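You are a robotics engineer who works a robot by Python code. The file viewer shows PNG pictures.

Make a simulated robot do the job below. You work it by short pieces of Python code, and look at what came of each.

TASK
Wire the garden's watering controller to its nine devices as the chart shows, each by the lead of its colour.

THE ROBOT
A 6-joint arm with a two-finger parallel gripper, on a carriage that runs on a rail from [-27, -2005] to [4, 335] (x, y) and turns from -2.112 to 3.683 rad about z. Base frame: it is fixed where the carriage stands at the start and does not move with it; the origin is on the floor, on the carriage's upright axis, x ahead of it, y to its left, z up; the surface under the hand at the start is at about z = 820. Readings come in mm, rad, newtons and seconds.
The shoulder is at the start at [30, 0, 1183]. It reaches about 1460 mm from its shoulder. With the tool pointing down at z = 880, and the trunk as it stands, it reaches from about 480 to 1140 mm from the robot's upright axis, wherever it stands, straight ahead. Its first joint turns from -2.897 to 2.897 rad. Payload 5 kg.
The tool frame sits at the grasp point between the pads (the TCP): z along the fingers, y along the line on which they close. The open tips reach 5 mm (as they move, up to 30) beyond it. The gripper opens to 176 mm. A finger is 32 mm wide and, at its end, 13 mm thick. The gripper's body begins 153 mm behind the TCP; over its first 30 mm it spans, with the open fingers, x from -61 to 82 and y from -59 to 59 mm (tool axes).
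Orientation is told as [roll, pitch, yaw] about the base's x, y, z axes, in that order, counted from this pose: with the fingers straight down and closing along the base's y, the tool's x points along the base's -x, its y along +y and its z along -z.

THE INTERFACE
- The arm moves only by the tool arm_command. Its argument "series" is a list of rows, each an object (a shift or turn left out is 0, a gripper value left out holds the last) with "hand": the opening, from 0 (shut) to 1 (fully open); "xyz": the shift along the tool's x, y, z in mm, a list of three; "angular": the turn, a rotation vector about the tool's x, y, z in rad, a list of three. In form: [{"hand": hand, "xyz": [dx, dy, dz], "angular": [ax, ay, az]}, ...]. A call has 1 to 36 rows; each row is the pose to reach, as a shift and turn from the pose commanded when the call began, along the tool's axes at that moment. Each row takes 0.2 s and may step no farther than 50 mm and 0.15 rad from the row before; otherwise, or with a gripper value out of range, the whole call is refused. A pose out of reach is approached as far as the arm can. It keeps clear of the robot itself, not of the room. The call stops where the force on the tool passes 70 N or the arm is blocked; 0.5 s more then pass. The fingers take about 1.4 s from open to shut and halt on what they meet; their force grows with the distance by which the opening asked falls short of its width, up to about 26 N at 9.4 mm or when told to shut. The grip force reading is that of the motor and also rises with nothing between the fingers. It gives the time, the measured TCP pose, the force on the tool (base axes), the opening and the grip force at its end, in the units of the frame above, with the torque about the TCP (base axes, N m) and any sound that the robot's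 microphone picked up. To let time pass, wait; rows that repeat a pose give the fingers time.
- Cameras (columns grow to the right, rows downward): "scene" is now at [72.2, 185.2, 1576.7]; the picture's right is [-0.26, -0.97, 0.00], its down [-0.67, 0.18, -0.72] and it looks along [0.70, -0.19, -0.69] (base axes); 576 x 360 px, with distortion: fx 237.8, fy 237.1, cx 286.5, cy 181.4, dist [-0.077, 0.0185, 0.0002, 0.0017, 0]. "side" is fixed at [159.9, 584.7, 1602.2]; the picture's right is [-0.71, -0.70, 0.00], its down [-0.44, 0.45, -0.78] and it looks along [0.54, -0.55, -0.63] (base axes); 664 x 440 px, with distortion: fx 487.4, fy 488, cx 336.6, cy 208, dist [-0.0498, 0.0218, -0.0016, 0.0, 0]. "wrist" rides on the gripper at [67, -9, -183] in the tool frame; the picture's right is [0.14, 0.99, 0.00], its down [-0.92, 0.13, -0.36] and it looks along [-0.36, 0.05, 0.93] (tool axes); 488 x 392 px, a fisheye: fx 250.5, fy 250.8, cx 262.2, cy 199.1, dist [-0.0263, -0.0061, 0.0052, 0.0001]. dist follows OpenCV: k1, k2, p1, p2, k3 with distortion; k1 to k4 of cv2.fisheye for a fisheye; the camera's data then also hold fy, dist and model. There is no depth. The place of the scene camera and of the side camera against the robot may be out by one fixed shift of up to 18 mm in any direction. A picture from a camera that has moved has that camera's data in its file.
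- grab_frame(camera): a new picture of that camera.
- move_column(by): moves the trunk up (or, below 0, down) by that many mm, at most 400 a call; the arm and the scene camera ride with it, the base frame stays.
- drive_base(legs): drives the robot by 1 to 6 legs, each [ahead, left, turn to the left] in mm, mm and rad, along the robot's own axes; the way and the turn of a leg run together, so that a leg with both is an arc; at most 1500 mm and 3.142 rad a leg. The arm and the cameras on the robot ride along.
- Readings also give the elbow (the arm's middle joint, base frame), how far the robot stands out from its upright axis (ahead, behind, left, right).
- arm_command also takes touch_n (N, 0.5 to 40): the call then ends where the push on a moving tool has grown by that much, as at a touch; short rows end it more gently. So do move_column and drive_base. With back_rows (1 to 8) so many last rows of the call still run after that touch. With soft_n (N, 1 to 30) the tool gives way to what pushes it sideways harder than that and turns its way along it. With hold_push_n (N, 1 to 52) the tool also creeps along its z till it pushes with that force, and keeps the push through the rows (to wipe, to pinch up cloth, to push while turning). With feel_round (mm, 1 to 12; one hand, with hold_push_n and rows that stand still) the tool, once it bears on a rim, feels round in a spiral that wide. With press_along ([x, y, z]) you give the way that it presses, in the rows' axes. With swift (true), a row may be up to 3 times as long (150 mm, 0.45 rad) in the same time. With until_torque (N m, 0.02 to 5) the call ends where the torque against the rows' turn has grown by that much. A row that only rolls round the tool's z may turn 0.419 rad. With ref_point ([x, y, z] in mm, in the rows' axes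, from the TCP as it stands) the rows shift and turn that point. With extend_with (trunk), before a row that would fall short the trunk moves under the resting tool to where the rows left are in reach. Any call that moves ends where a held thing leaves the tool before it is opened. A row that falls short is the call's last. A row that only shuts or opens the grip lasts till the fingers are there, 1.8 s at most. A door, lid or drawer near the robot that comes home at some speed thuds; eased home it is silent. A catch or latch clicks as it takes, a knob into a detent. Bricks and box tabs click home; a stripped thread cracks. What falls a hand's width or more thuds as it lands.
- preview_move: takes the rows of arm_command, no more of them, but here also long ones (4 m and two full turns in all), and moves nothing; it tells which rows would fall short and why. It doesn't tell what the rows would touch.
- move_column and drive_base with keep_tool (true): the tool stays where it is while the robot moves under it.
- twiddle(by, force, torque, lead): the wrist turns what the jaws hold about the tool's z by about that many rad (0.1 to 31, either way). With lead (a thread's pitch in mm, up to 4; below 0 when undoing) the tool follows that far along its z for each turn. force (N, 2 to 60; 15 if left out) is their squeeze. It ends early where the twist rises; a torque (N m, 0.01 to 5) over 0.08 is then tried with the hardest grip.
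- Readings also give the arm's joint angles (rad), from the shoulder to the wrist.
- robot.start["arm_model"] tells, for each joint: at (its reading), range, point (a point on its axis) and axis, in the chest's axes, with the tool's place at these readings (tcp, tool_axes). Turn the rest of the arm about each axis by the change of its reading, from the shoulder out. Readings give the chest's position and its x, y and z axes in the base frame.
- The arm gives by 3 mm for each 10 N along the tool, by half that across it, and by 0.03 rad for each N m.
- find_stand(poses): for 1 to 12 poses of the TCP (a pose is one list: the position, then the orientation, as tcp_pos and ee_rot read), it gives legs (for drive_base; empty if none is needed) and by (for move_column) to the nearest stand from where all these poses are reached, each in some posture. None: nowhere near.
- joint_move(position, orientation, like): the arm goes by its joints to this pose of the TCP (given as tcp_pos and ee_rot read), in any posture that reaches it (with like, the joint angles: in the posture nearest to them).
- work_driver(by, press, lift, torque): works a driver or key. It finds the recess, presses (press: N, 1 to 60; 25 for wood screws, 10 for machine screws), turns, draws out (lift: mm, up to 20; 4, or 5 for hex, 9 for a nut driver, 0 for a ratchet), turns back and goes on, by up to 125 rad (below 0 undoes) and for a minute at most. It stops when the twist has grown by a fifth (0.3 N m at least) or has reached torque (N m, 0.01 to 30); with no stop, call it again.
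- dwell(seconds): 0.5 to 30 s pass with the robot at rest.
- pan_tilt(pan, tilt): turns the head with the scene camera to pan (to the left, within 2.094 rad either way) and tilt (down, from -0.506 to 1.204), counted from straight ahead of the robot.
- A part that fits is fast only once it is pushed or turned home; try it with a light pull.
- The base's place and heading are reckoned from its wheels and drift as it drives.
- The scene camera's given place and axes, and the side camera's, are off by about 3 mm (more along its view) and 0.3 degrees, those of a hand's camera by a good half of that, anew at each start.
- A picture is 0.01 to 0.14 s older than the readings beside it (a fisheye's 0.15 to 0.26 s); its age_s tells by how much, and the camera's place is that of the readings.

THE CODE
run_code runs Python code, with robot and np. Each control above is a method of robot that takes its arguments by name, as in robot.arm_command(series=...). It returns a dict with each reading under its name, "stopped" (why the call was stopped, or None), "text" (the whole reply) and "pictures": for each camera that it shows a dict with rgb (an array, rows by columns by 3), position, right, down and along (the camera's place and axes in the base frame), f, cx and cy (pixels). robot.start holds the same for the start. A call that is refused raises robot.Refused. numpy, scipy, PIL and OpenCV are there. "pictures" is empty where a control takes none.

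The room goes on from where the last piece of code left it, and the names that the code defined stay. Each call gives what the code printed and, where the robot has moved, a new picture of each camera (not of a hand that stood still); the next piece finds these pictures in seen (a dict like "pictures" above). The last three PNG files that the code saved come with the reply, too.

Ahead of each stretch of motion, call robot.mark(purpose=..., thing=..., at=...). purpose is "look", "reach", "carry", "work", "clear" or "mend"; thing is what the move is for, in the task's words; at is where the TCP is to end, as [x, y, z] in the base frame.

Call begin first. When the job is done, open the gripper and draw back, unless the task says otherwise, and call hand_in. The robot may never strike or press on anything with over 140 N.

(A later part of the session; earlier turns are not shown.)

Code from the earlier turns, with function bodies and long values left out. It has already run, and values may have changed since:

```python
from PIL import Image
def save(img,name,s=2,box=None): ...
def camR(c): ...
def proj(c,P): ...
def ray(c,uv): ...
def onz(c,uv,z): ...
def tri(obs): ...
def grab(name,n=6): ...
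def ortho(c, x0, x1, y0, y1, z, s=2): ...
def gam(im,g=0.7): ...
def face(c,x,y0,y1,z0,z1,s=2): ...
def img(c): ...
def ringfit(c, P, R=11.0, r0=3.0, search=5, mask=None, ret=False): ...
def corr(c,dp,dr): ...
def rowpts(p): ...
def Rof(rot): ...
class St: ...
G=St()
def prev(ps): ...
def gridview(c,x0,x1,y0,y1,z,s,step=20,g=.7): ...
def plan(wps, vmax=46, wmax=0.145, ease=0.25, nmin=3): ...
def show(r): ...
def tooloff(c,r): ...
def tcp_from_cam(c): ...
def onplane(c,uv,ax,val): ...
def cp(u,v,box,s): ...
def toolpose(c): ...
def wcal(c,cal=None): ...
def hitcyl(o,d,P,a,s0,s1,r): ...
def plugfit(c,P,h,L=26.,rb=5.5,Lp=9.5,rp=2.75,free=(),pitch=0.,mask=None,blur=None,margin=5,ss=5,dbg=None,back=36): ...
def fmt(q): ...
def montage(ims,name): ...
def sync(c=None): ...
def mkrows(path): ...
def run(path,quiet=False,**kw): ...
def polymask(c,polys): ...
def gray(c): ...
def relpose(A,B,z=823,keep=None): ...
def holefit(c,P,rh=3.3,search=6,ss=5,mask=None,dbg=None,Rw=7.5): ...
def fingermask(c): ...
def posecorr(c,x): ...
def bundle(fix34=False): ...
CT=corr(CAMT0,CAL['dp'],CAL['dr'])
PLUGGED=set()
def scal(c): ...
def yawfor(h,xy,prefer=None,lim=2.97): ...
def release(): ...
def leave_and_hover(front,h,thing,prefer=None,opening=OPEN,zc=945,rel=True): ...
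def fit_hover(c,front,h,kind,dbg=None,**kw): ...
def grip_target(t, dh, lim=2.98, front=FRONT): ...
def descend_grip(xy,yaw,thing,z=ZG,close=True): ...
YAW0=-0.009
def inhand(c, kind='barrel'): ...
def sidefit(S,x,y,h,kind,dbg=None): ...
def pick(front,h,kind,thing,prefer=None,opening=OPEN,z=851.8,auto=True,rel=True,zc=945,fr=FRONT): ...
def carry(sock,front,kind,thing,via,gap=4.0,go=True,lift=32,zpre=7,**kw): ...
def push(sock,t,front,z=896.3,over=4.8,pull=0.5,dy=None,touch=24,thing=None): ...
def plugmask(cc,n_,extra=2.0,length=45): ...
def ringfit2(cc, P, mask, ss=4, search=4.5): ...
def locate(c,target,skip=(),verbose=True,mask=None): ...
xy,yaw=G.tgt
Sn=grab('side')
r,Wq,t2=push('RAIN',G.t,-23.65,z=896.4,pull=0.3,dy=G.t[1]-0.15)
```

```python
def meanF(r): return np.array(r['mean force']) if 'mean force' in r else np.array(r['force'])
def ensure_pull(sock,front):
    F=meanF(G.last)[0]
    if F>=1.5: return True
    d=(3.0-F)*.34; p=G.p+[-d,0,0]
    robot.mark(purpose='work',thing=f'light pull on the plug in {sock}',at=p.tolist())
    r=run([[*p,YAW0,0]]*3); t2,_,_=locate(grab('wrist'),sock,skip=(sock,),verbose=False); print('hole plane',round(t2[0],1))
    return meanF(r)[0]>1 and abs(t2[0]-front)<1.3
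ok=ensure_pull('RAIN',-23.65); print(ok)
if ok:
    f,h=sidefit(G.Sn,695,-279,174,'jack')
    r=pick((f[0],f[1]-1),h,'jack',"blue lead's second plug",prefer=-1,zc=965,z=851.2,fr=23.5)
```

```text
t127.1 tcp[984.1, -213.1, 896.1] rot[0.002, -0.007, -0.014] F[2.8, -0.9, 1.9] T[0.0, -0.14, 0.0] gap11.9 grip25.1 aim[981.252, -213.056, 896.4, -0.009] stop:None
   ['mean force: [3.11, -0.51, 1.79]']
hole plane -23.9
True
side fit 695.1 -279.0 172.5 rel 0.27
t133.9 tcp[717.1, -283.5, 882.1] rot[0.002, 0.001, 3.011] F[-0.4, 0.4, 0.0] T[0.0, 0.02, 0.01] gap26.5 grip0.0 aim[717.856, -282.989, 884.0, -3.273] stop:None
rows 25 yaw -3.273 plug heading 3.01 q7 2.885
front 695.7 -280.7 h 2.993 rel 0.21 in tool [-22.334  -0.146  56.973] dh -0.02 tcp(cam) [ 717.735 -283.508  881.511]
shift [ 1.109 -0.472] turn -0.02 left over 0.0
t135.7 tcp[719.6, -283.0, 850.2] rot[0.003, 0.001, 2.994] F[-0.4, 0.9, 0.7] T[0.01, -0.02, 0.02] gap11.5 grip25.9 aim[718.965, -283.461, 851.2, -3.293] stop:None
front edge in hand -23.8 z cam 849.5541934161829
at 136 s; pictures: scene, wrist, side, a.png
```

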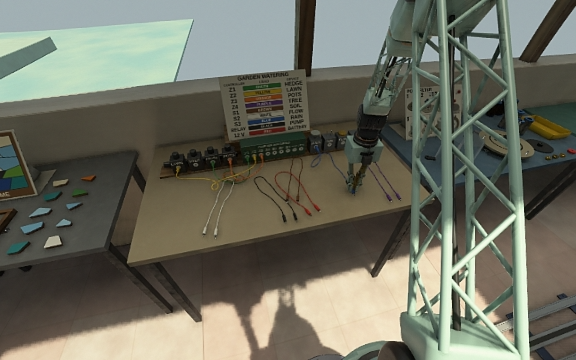

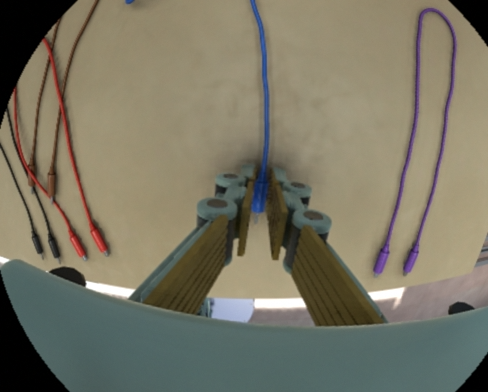

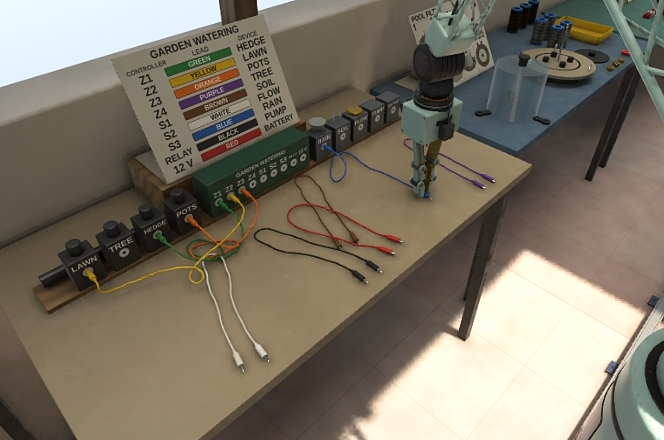

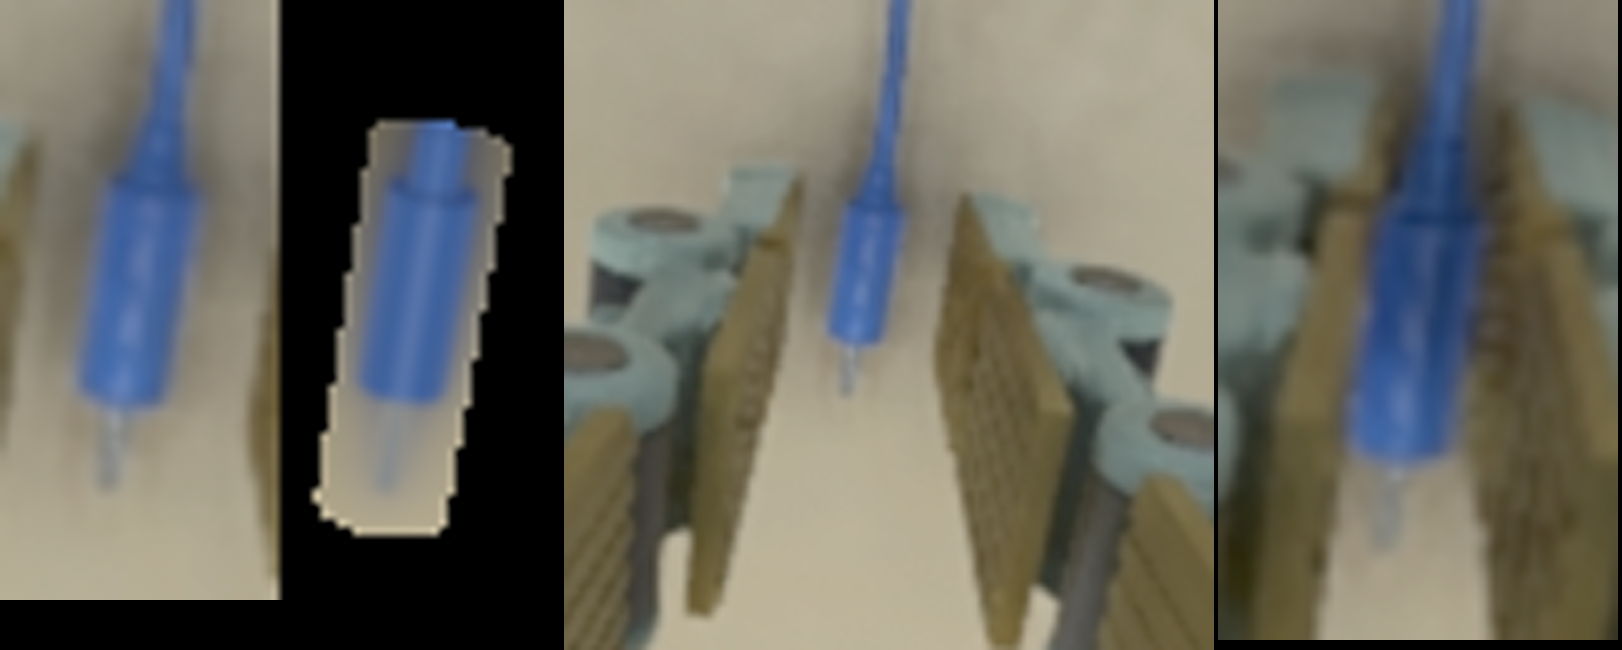

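```python
r=carry('S3',G.fr,'jack',"blue lead's second plug to S3",[(.45,(790,-255),945),(.8,(860,-125),945)],zpre=15)
Sn=grab('side'); save(gam(Sn['rgb']),'b.png',5,(200,90,450,270))
```

```text
t141.9 tcp[966.8, -65.3, 894.3] rot[-0.002, 0.007, -0.014] F[0.7, -0.1, 0.3] T[0.01, 0.04, -0.03] gap11.5 grip25.8 aim[966.888, -65.525, 896.0, -0.009] stop:None
rows 29
S3 in tool [-43.162  -0.551  24.549] sd [0.079 0.096 0.123] | tcp [965.684 -64.807 894.868] rot [-0.006  0.006 -0.009] | used ['Z1*', 'Z2*', 'Z3*', 'Z4', '12V', 'RAIN*', 'SOIL', 'FLOW'] rms 0.148
front -24.0 err [-1.205  0.718 -1.132]
at 142 s; pictures: scene, wrist, side, a.png, b.png
```

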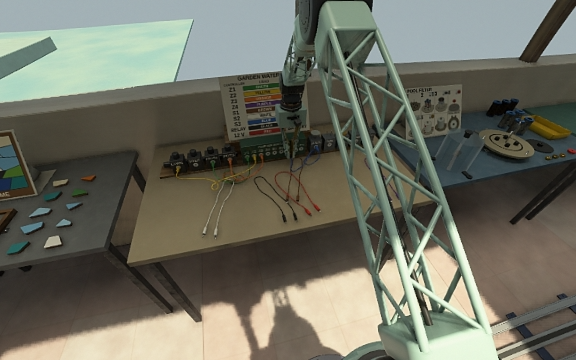

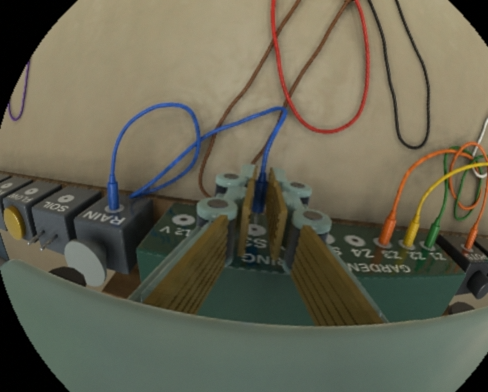

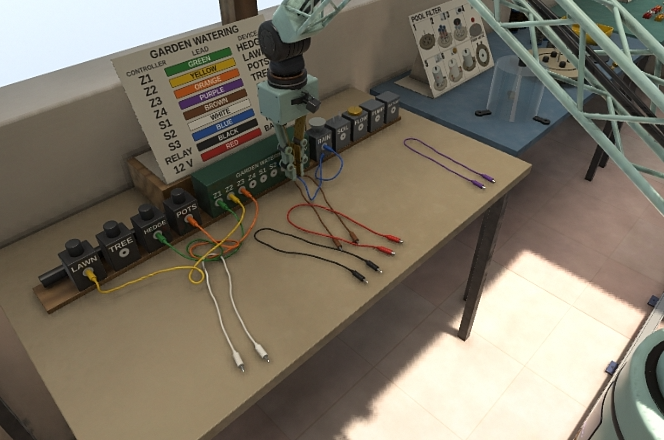

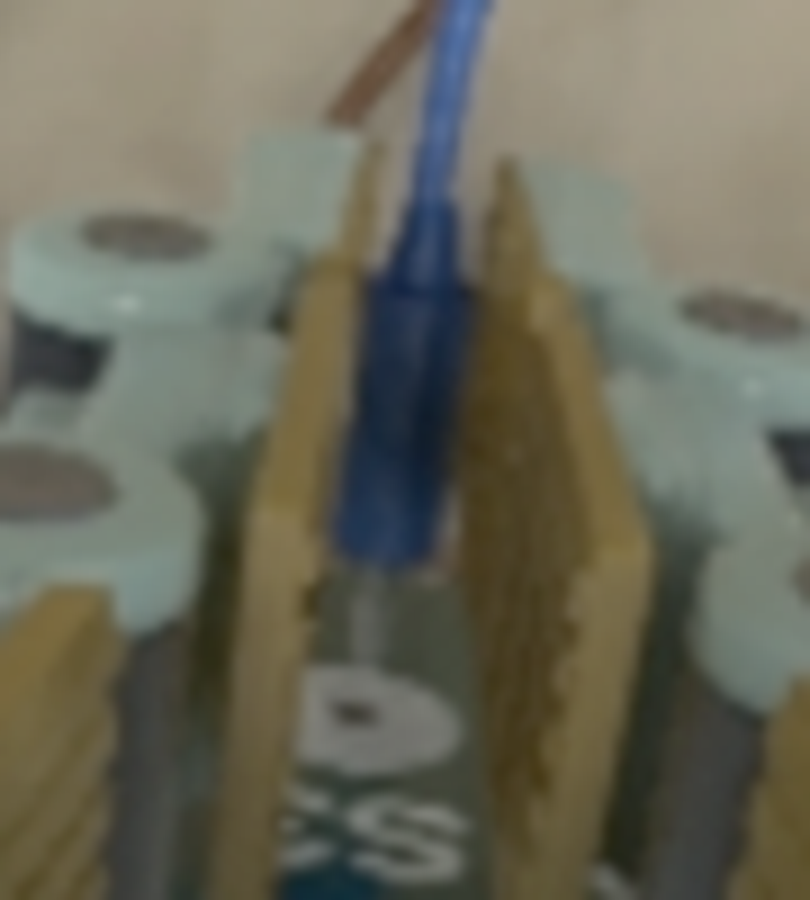

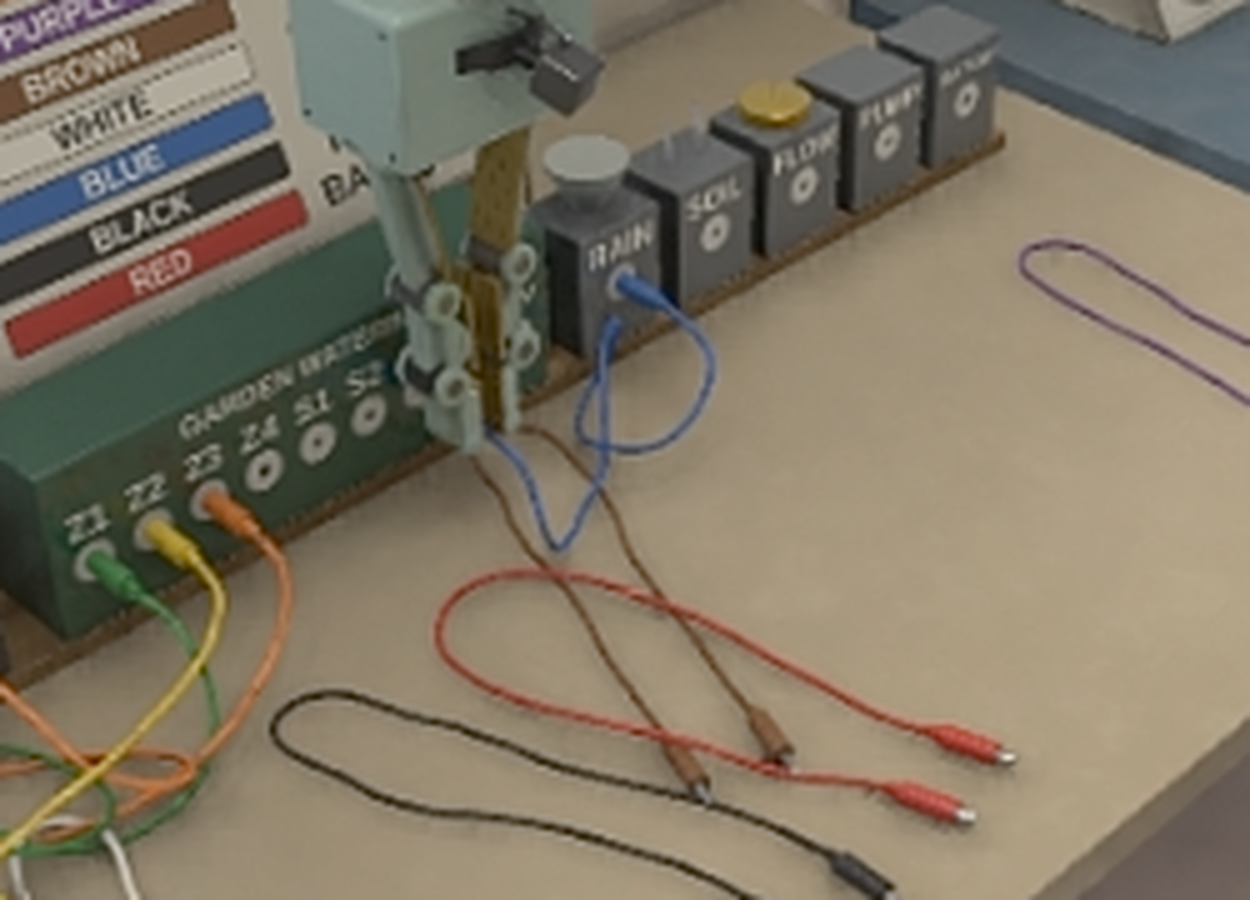

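```python
t,_,_=locate(G.Wp,'S3')
r,Wq,t2=push('S3',t,-23.9,z=896.5,pull=0.6,dy=t[1]-0.1)
print(ensure_pull('S3',-23.9) if 'S3' in PLUGGED else None)
save(gam(Wq['rgb']),'a.png',9,(215,150,305,250))
```

```text
S3 in tool [-43.172  -0.503  24.558] sd [0.077 0.068 0.123] | tcp [965.673 -64.864 894.878] rot [-0.005  0.006 -0.009] | used ['Z1*', 'Z2*', 'Z3*', 'Z4', 'S3', '12V', 'RAIN*', 'SOIL', 'FLOW'] rms 0.144
t144.9 tcp[985.2, -67.0, 897.1] rot[-0.002, -0.003, -0.012] F[2.3, -1.0, 2.5] T[-0.03, -0.11, -0.04] gap11.5 grip25.4 aim[983.882, -66.282, 896.5, -0.009] stop:None
   ['mean force: [2.13, -0.84, 1.91]', 'heard: snap']
S3 in tool [-23.996  -0.06   26.327] sd [0.071 0.093 0.118] | tcp [984.676 -65.424 896.37 ] rot [-0.006 -0.001 -0.011] | used ['Z1*', 'Z2*', 'Z3*', 'Z4', '12V', 'RAIN*', 'SOIL', 'FLOW'] rms 0.131
front edge -23.9 hole plane -24.0
SEATED S3
True
at 145 s; pictures: scene, wrist, side, a.png
```

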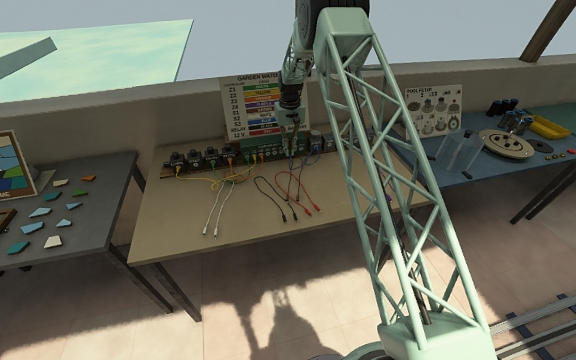

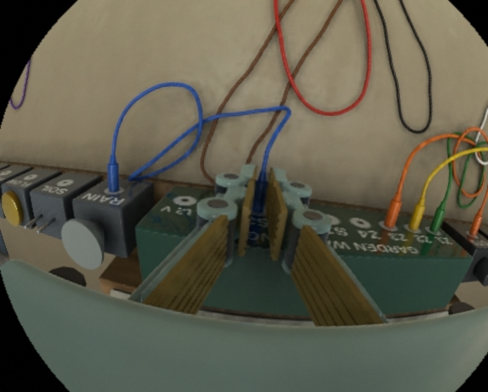

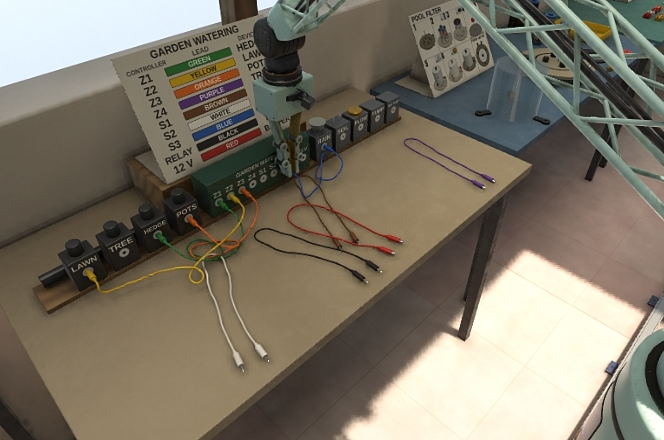

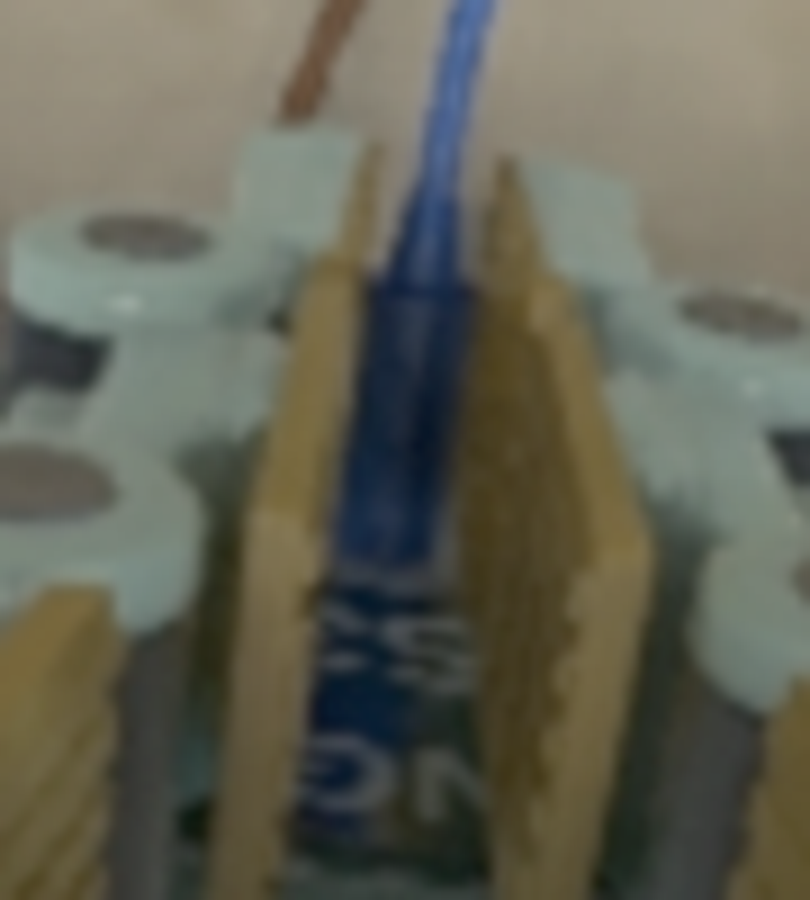

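```python
f,h=sidefit(G.Sn,610,-460,177,'barrel')
r=pick((f[0],f[1]-1.5),h,'barrel',"purple lead's first plug",prefer=-1,zc=965,z=851.2,fr=23.5)
```

```text
side fit 611.8 -458.7 175.8 rel 0.29
t151.9 tcp[634.3, -460.7, 880.4] rot[-0.001, -0.001, 3.07] F[-0.5, 0.2, 0.4] T[0.02, -0.06, 0.01] gap26.7 grip0.1 aim[634.704, -461.825, 884.0, -3.214] stop:None
rows 25 yaw -3.214 plug heading 3.069 q7 2.562
front 611.6 -460.2 h 3.048 rel 0.25 in tool [-22.139   0.814  56.798] dh -0.021 tcp(cam) [ 633.85  -461.057  881.271]
shift [ 1.256 -1.411] turn -0.021 left over 0.0
t153.7 tcp[635.6, -463.1, 848.4] rot[0.001, -0.001, 3.044] F[-0.4, -0.5, 0.2] T[-0.03, 0.0, -0.02] gap11.8 grip25.9 aim[635.961, -463.236, 851.2, -3.236] stop:None
front edge in hand -24.3 z cam 848.3073489310241
at 154 s; pictures: scene, wrist, side, a.png
```

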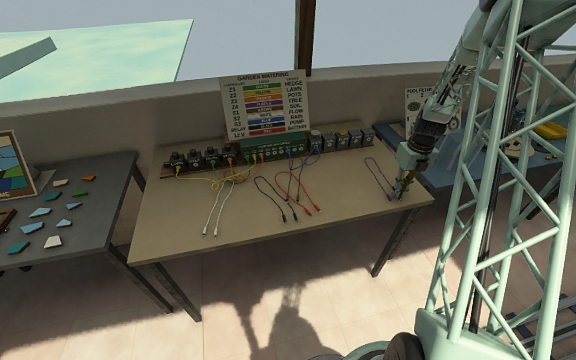

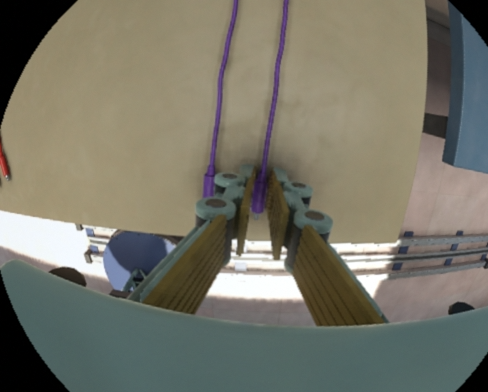

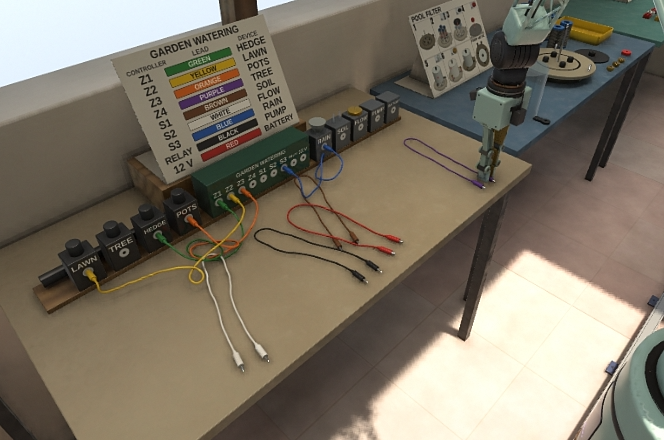

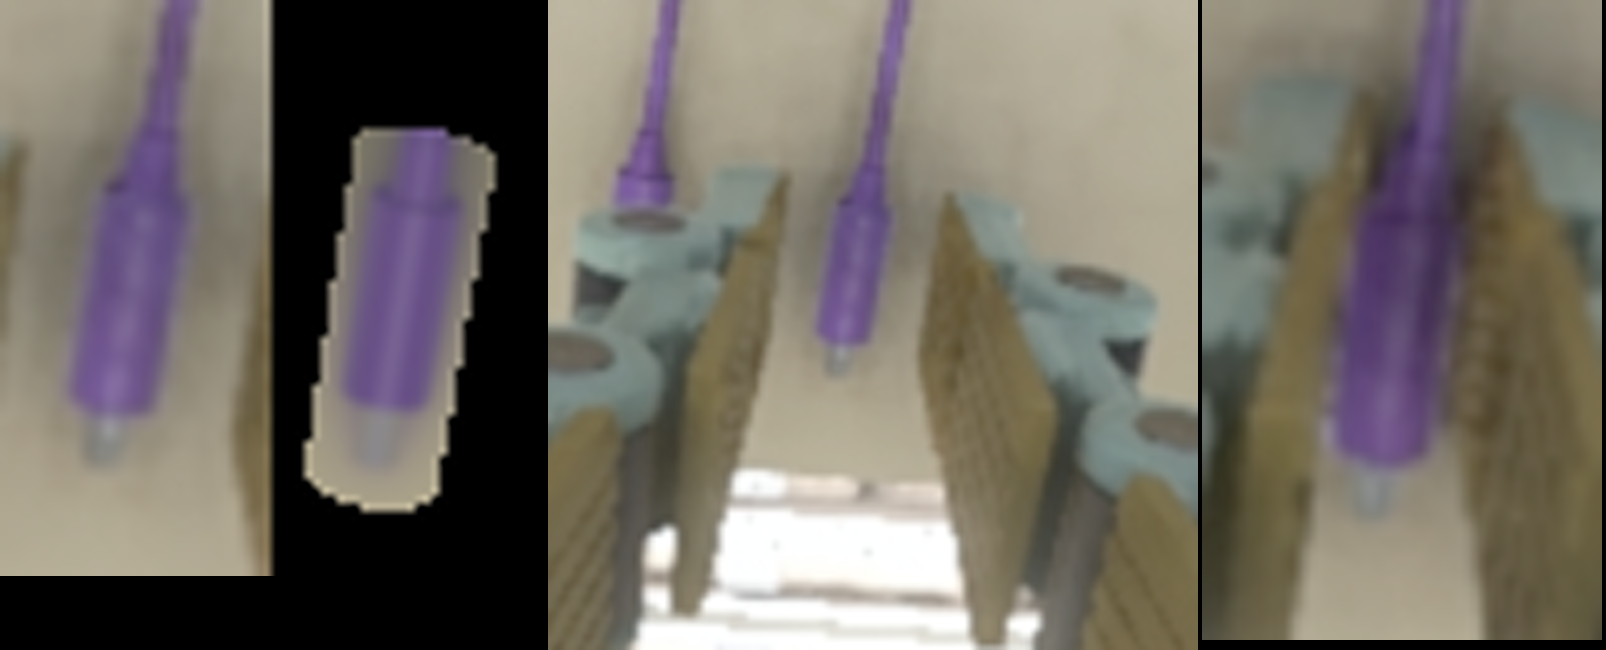

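```python
via=[(.33,(715,-455),1000),(.66,(790,-270),1090),(.9,(850,-10),1020)]
pp=carry('Z4',G.fr,'barrel','',via,zpre=30,go=False); print(len(pp),prev(pp[:,:4].tolist()))
r=carry('Z4',G.fr,'barrel',"purple lead's first plug to Z4",via,zpre=30)
Sn=grab('side'); save(gam(Sn['rgb']),'b.png',4,(170,100,520,310))
```

```text
31 every row is in reach
t160.2 tcp[971.9, 36.7, 894.5] rot[-0.002, -0.005, -0.005] F[0.6, 0.0, -1.3] T[-0.02, 0.05, 0.0] gap11.8 grip25.6 aim[972.551, 36.428, 896.0, -0.009] stop:None
rows 31
Z4 in tool [-37.93   -0.638  25.443] sd [0.1   0.089 0.157] | tcp [971.818  36.984 895.344] rot [-0.005 -0.004 -0.004] | used ['POTS*', 'Z1*', 'S2', 'S3*', 'RELAY', '12V', 'SOIL'] rms 0.124
front -24.5 err [-0.733  0.556 -0.656]
at 160 s; pictures: scene, wrist, side, a.png, b.png
```

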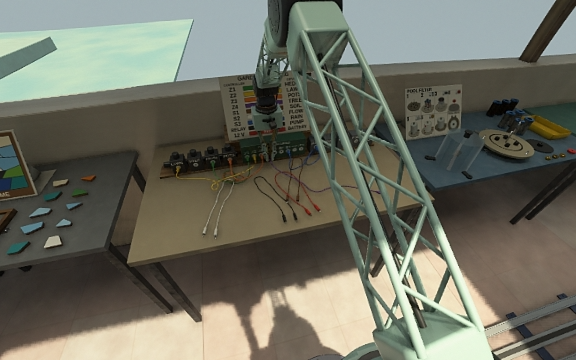

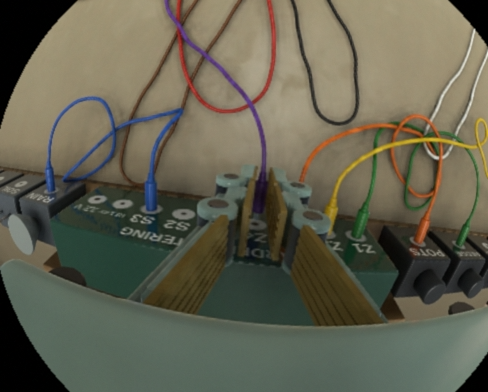

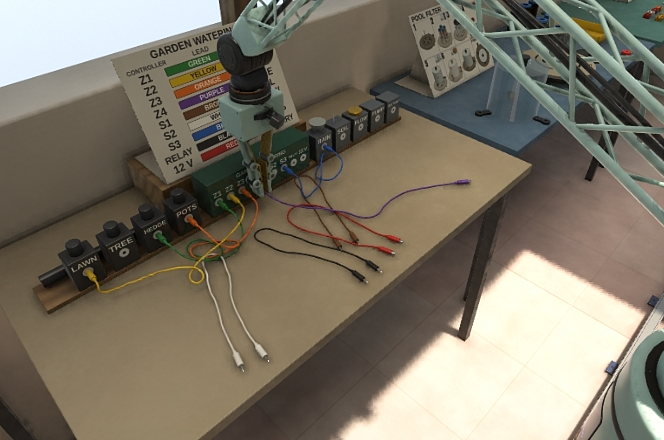

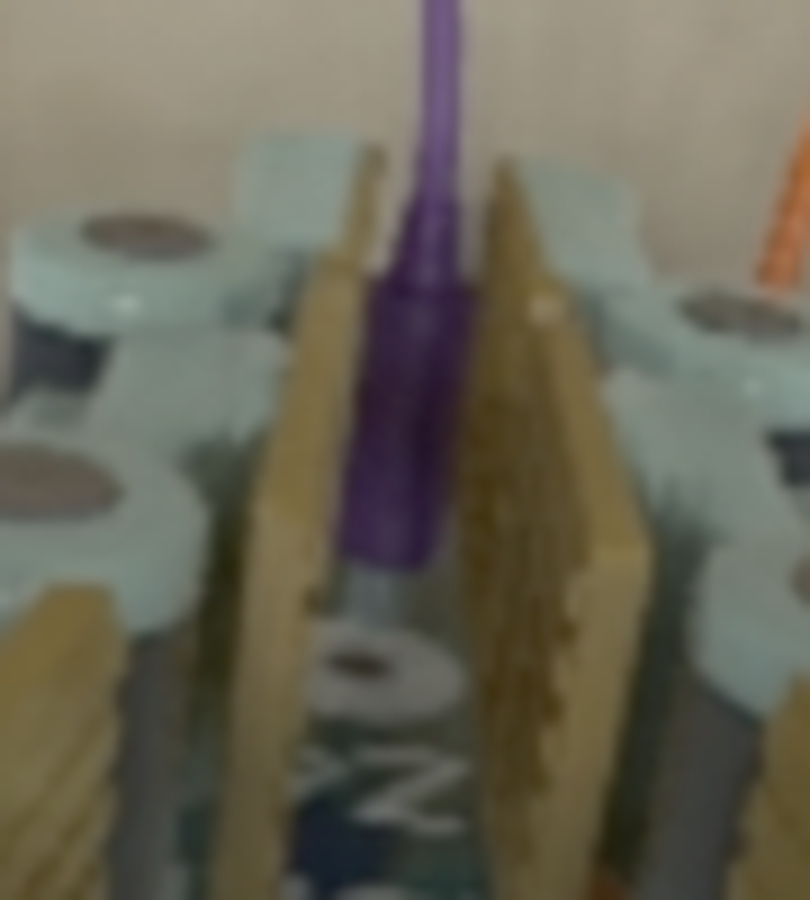

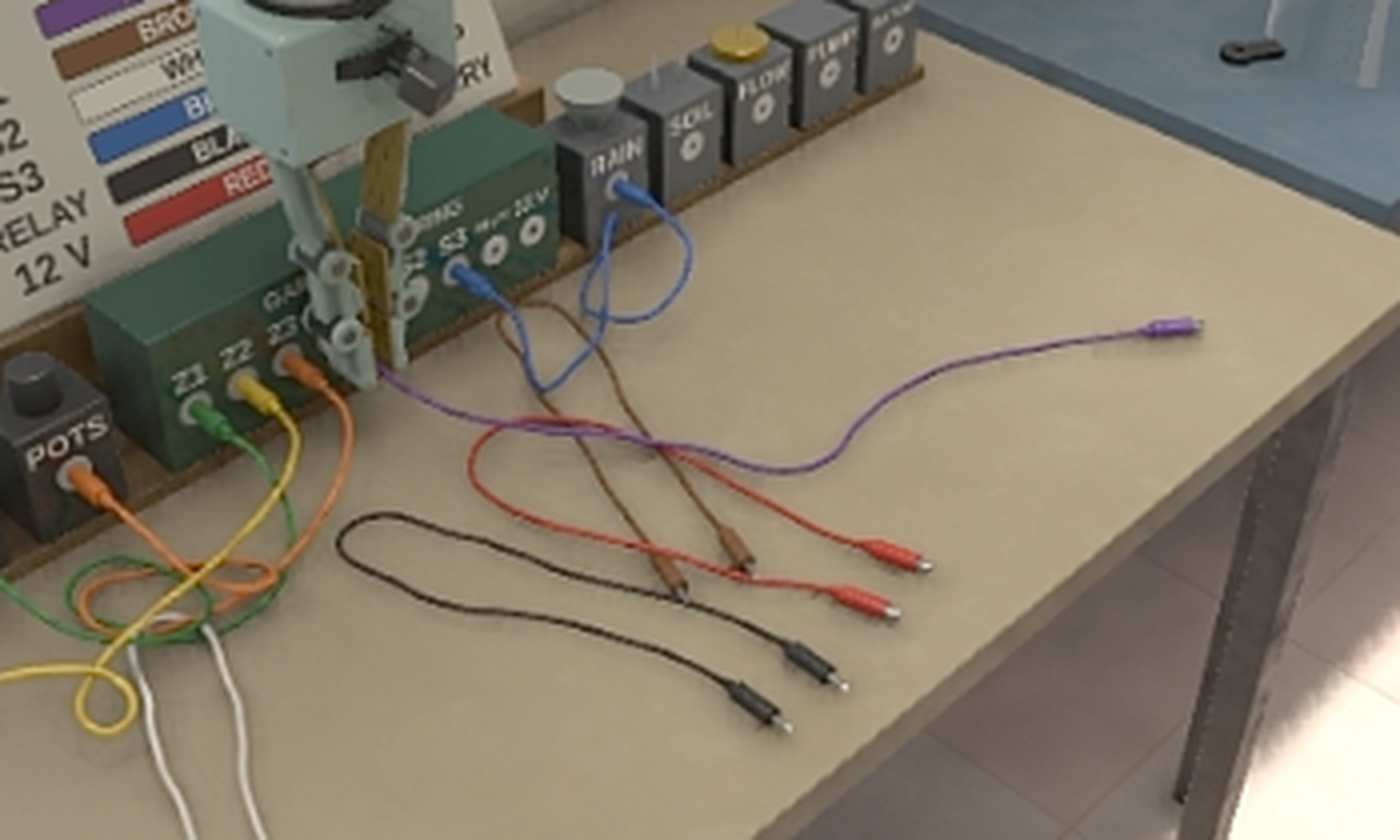

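```python
r,Wq,t2=push('Z4',G.t,-24.4,z=896.0,pull=0.6)
print(ensure_pull('Z4',-24.4) if 'Z4' in PLUGGED else None)
Image.fromarray(gridview(scal(G.Sn),580,1020,-520,100,823.5,2.2,40)).save('b.png')
```

```text
t162.9 tcp[986.9, 35.5, 894.7] rot[-0.003, -0.004, -0.008] F[3.2, -1.0, -1.6] T[-0.01, -0.03, -0.04] gap11.8 grip25.3 aim[984.545, 35.682, 896.0, -0.009] stop:None
   ['mean force: [3.17, -0.77, -3.41]', 'heard: snap']
Z4 in tool [-23.516   0.065  24.759] sd [0.092 0.109 0.155] | tcp [986.241  36.256 894.73 ] rot [-0.004 -0.004 -0.005] | used ['POTS*', 'Z1*', 'S2', 'S3*', 'RELAY', '12V'] rms 0.101
front edge -24.4 hole plane -23.5
SEATED Z4
True
at 163 s; pictures: scene, wrist, side, b.png
```

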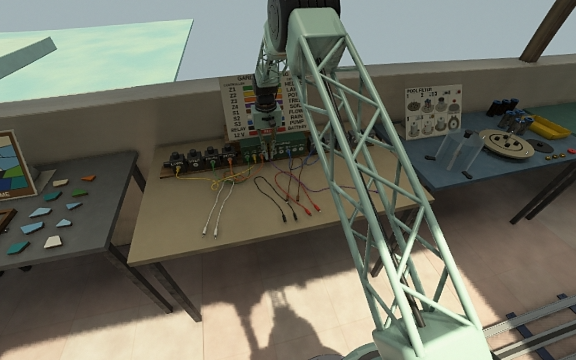

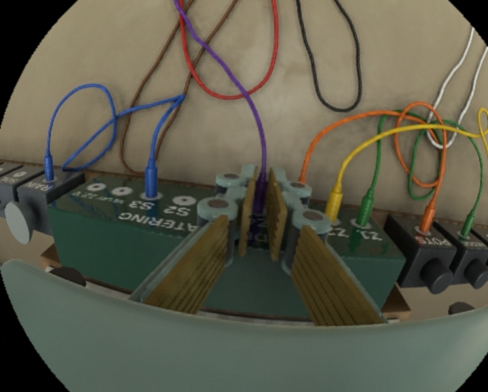

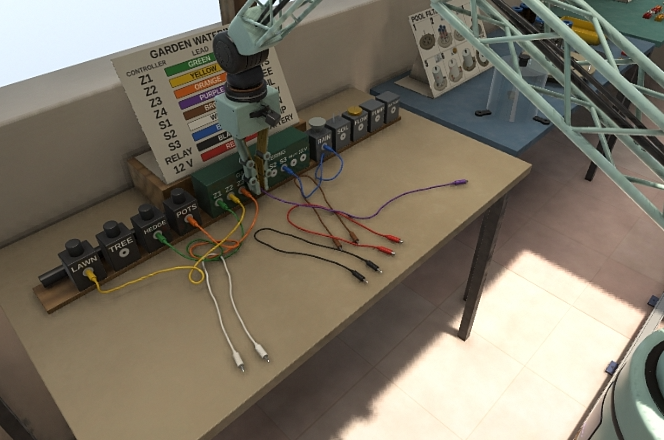

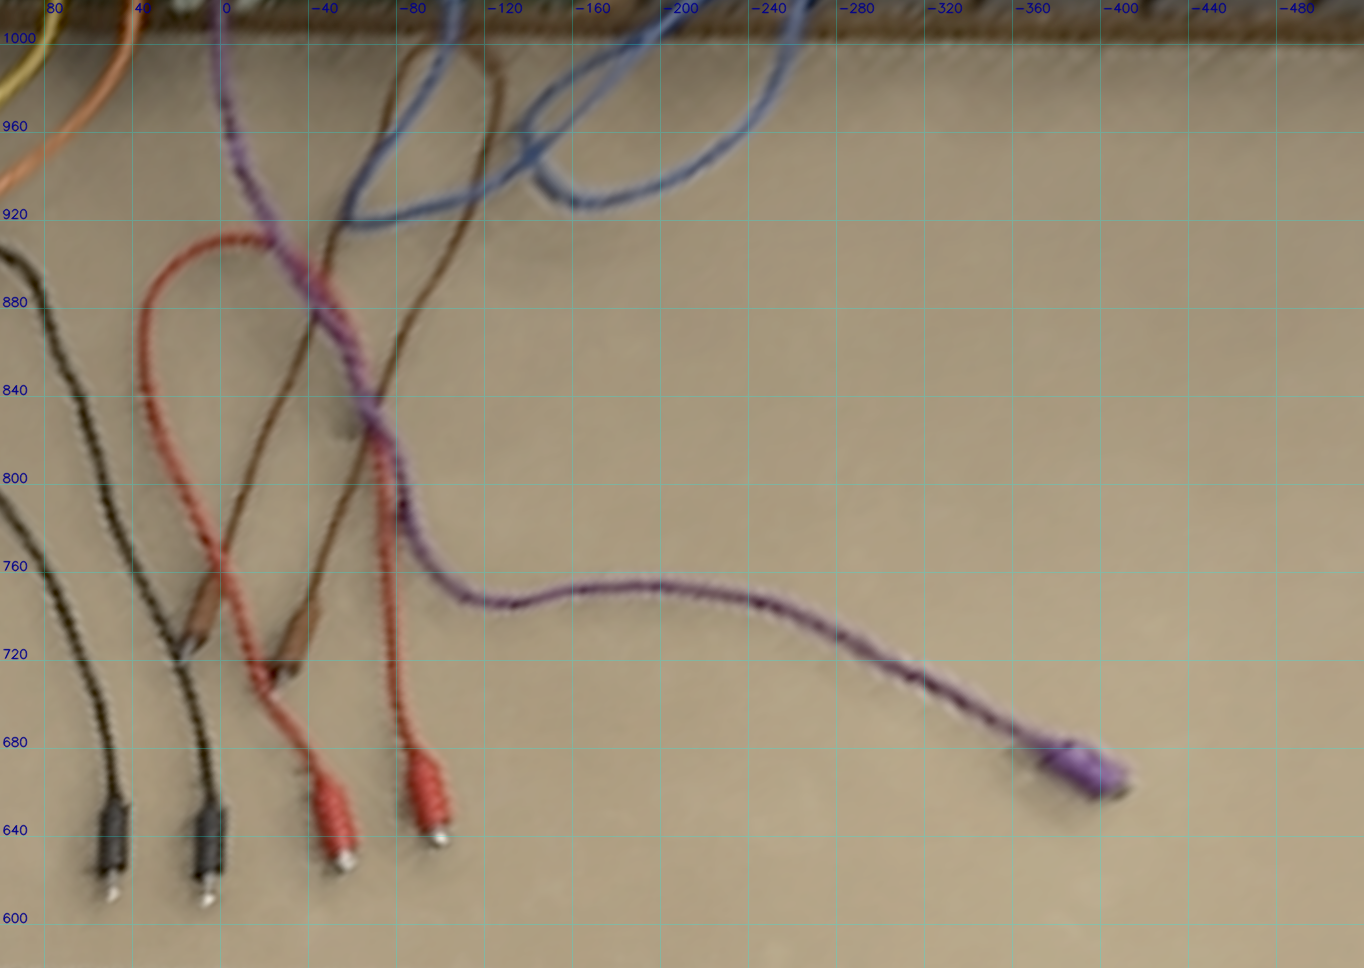

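```python
f,h=sidefit(G.Sn,664,-403,243,'barrel')
r=pick((f[0],f[1]-1.5),h,'barrel',"purple lead's second plug",prefer=-1,zc=965,z=851.8,fr=23.5)
```

```text
side fit 663.6 -401.4 238.7 rel 0.28
t168.7 tcp[675.3, -381.2, 882.5] rot[-0.004, 0.008, -2.12] F[-0.1, 0.2, -0.5] T[-0.04, 0.05, -0.01] gap27.7 grip0.0 aim[675.58, -383.224, 884.0, -2.118] stop:None
rows 18 yaw -2.118 plug heading 4.166 q7 1.569
front 663.4 -404.0 h 4.139 rel 0.24 in tool [-24.431   0.604  57.822] dh -0.025 tcp(cam) [ 675.619 -383.274  882.466]
shift [ 0.525 -1.417] turn -0.025 left over 0.0
t170.5 tcp[674.8, -384.2, 849.5] rot[-0.001, 0.002, -2.141] F[0.3, 0.2, -0.4] T[0.02, -0.01, 0.0] gap11.4 grip25.4 aim[676.105, -384.642, 851.8, -2.142] stop:None
front edge in hand -22.9 z cam 851.2244760874876
at 171 s; pictures: scene, wrist, side, a.png
```

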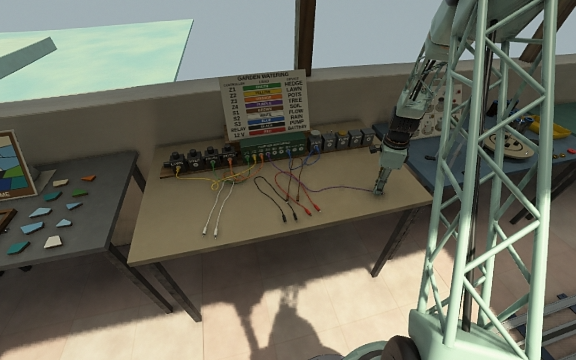

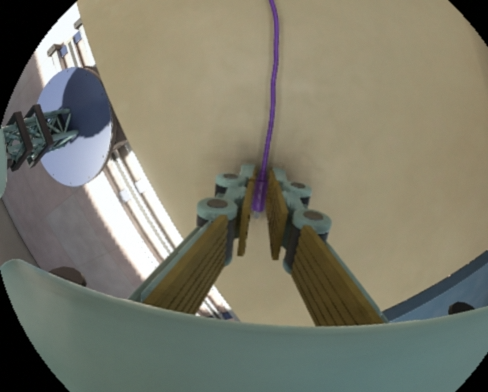

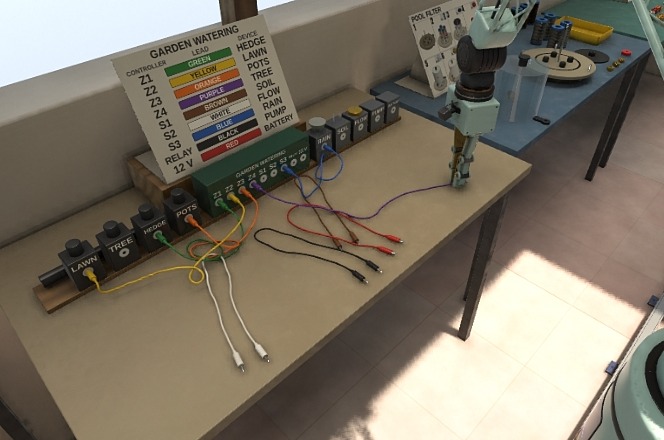

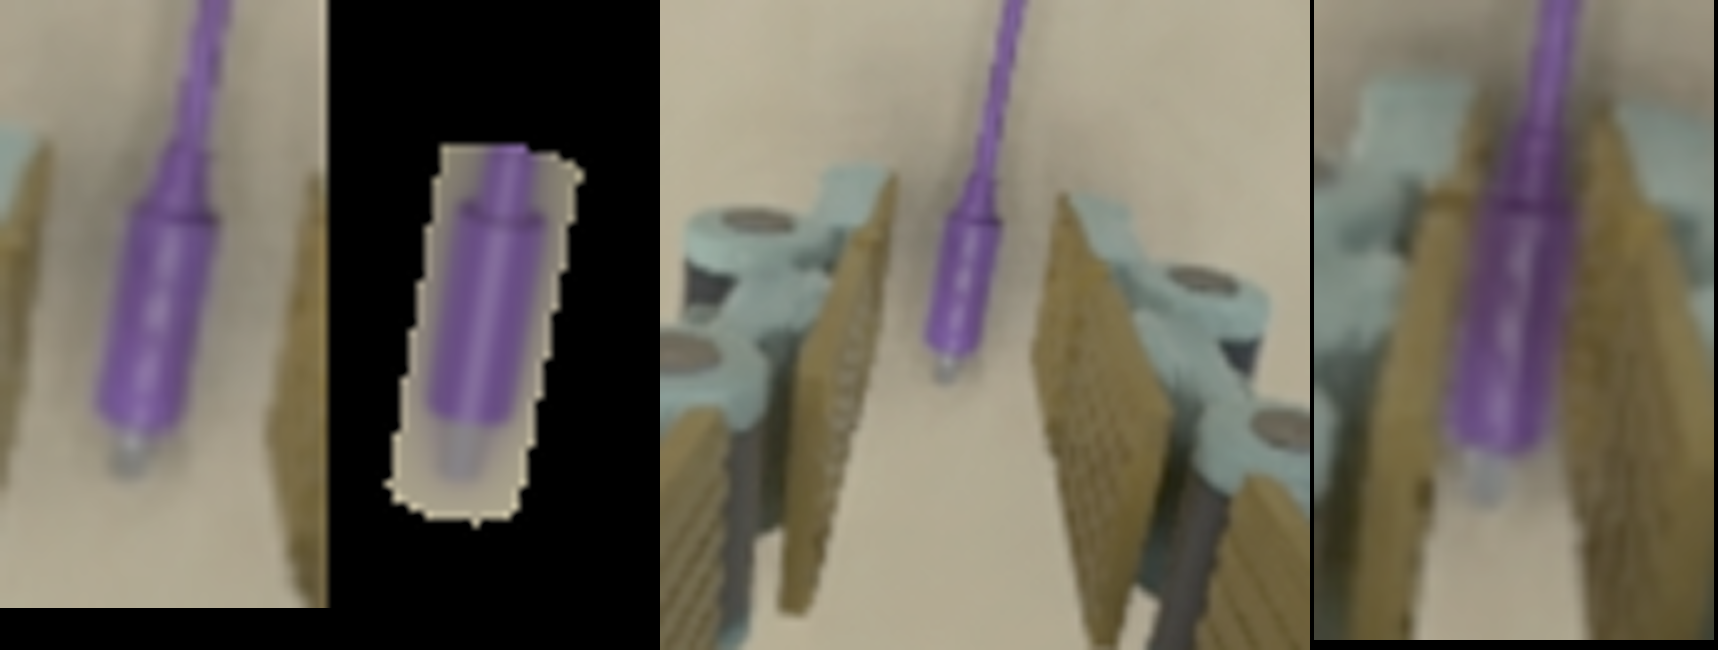

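```python
via=[(.25,(690,-270),1060),(.55,(685,30),1165),(.8,(800,310),1060)]
pp=carry('TREE',G.fr,'barrel','',via,zpre=28,go=False); print(len(pp),prev(pp[:,:4].tolist()))
r=carry('TREE',G.fr,'barrel',"purple lead's second plug to TREE",via,zpre=28)
t,p,e=locate(G.Wp,'TREE')
Sn=grab('side'); save(gam(Sn['rgb']),'b.png',3.5,(40,150,440,390))
```

```text
31 every row is in reach
t177.0 tcp[977.4, 382.2, 894.1] rot[0.0, -0.002, -0.007] F[-0.6, -0.6, 0.0] T[-0.01, 0.0, 0.01] gap11.4 grip25.9 aim[977.896, 382.392, 896.0, -0.009] stop:None
rows 31
TREE in tool [-38.504  -0.743  24.058] sd [0.191 0.165 0.308] | tcp [975.265 383.053 894.068] rot [-0.001 -0.001 -0.005] | used ['LAWN*', 'HEDGE*', 'POTS*', 'Z1*'] rms 0.05
front -23.0 err [-2.631  0.66  -1.932]
TREE in tool [-38.593  -0.735  24.021] sd [0.171 0.082 0.306] | tcp [975.175 383.033 894.032] rot [-0.002 -0.001 -0.005] | used ['LAWN*', 'TREE', 'HEDGE*', 'POTS*', 'Z1*'] rms 0.054
at 177 s; pictures: scene, wrist, side, a.png, b.png
```

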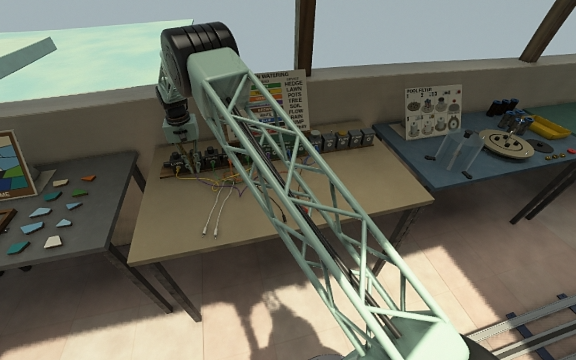

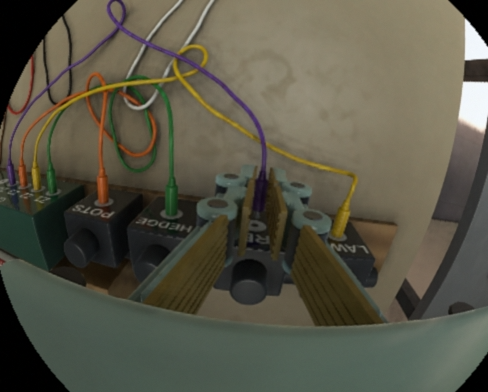

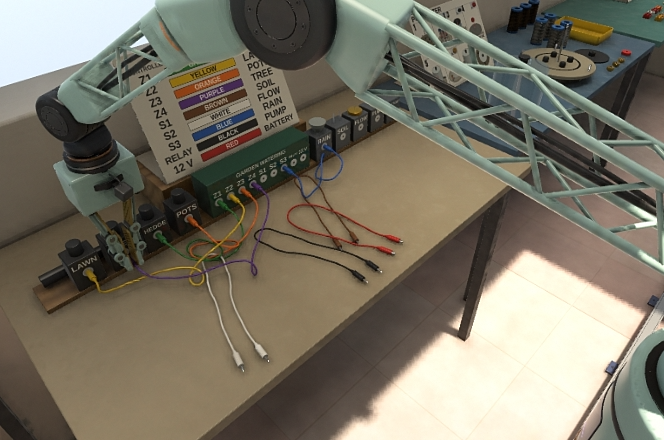

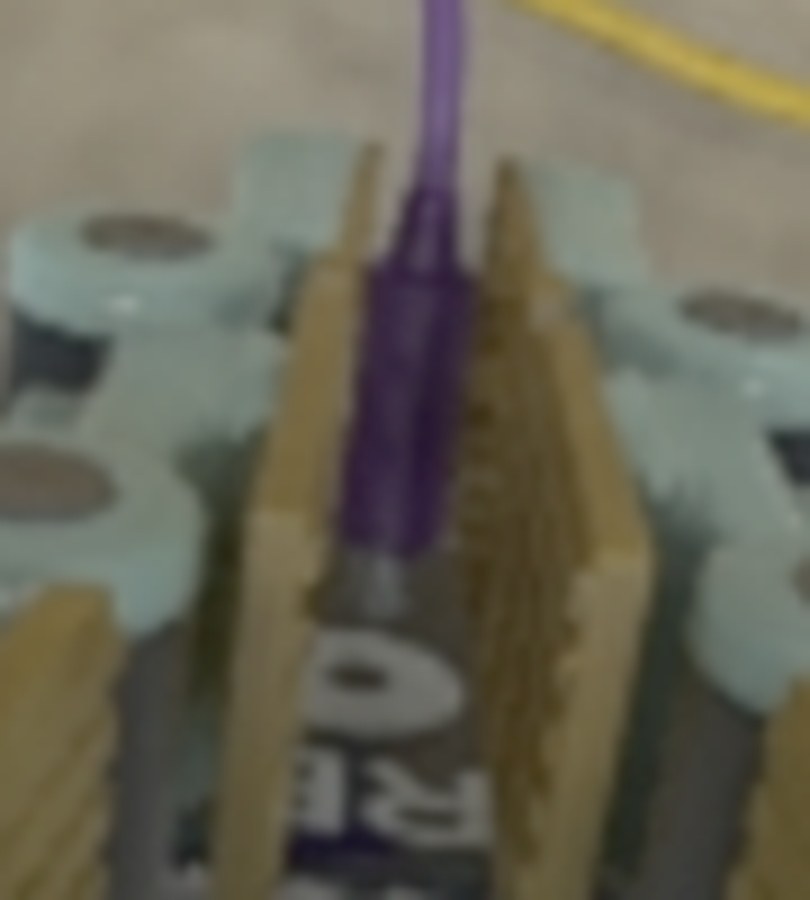

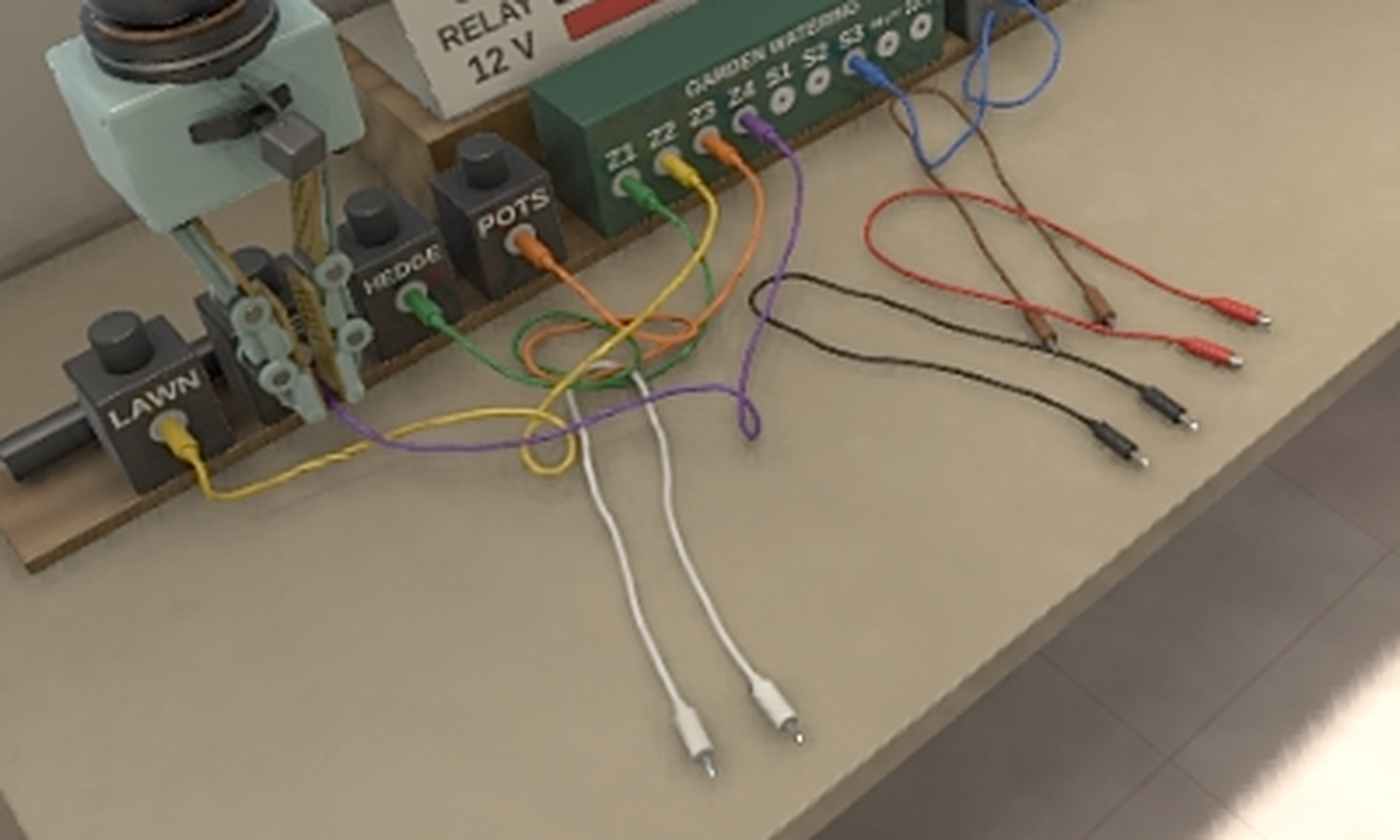

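```python
r,Wq,t2=push('TREE',t,-23.0,z=897.1,pull=0.6)
print(ensure_pull('TREE',-23.0) if 'TREE' in PLUGGED else None)
Image.fromarray(gridview(scal(G.Sn),580,1020,-140,480,823.5,2.4,40)).save('b.png')
save(gam(Wq['rgb']),'a.png',6,(0,0,270,230))
```

```text
t179.5 tcp[991.1, 380.8, 895.7] rot[0.0, -0.005, -0.003] F[4.9, 1.8, -2.3] T[0.05, -0.04, 0.04] gap11.4 grip25.8 aim[989.888, 381.55, 897.1, -0.009] stop:None
   ['mean force: [5.57, 2.1, -1.46]', 'heard: snap']
TREE in tool [-22.617   0.193  25.839] sd [0.167 0.156 0.291] | tcp [990.988 381.923 895.733] rot [ 0.002 -0.007 -0.004] | used ['LAWN*', 'HEDGE*', 'POTS*', 'Z1*'] rms 0.022
front edge -23.0 hole plane -22.6
SEATED TREE
True
at 180 s; pictures: scene, wrist, side, b.png, a.png
```

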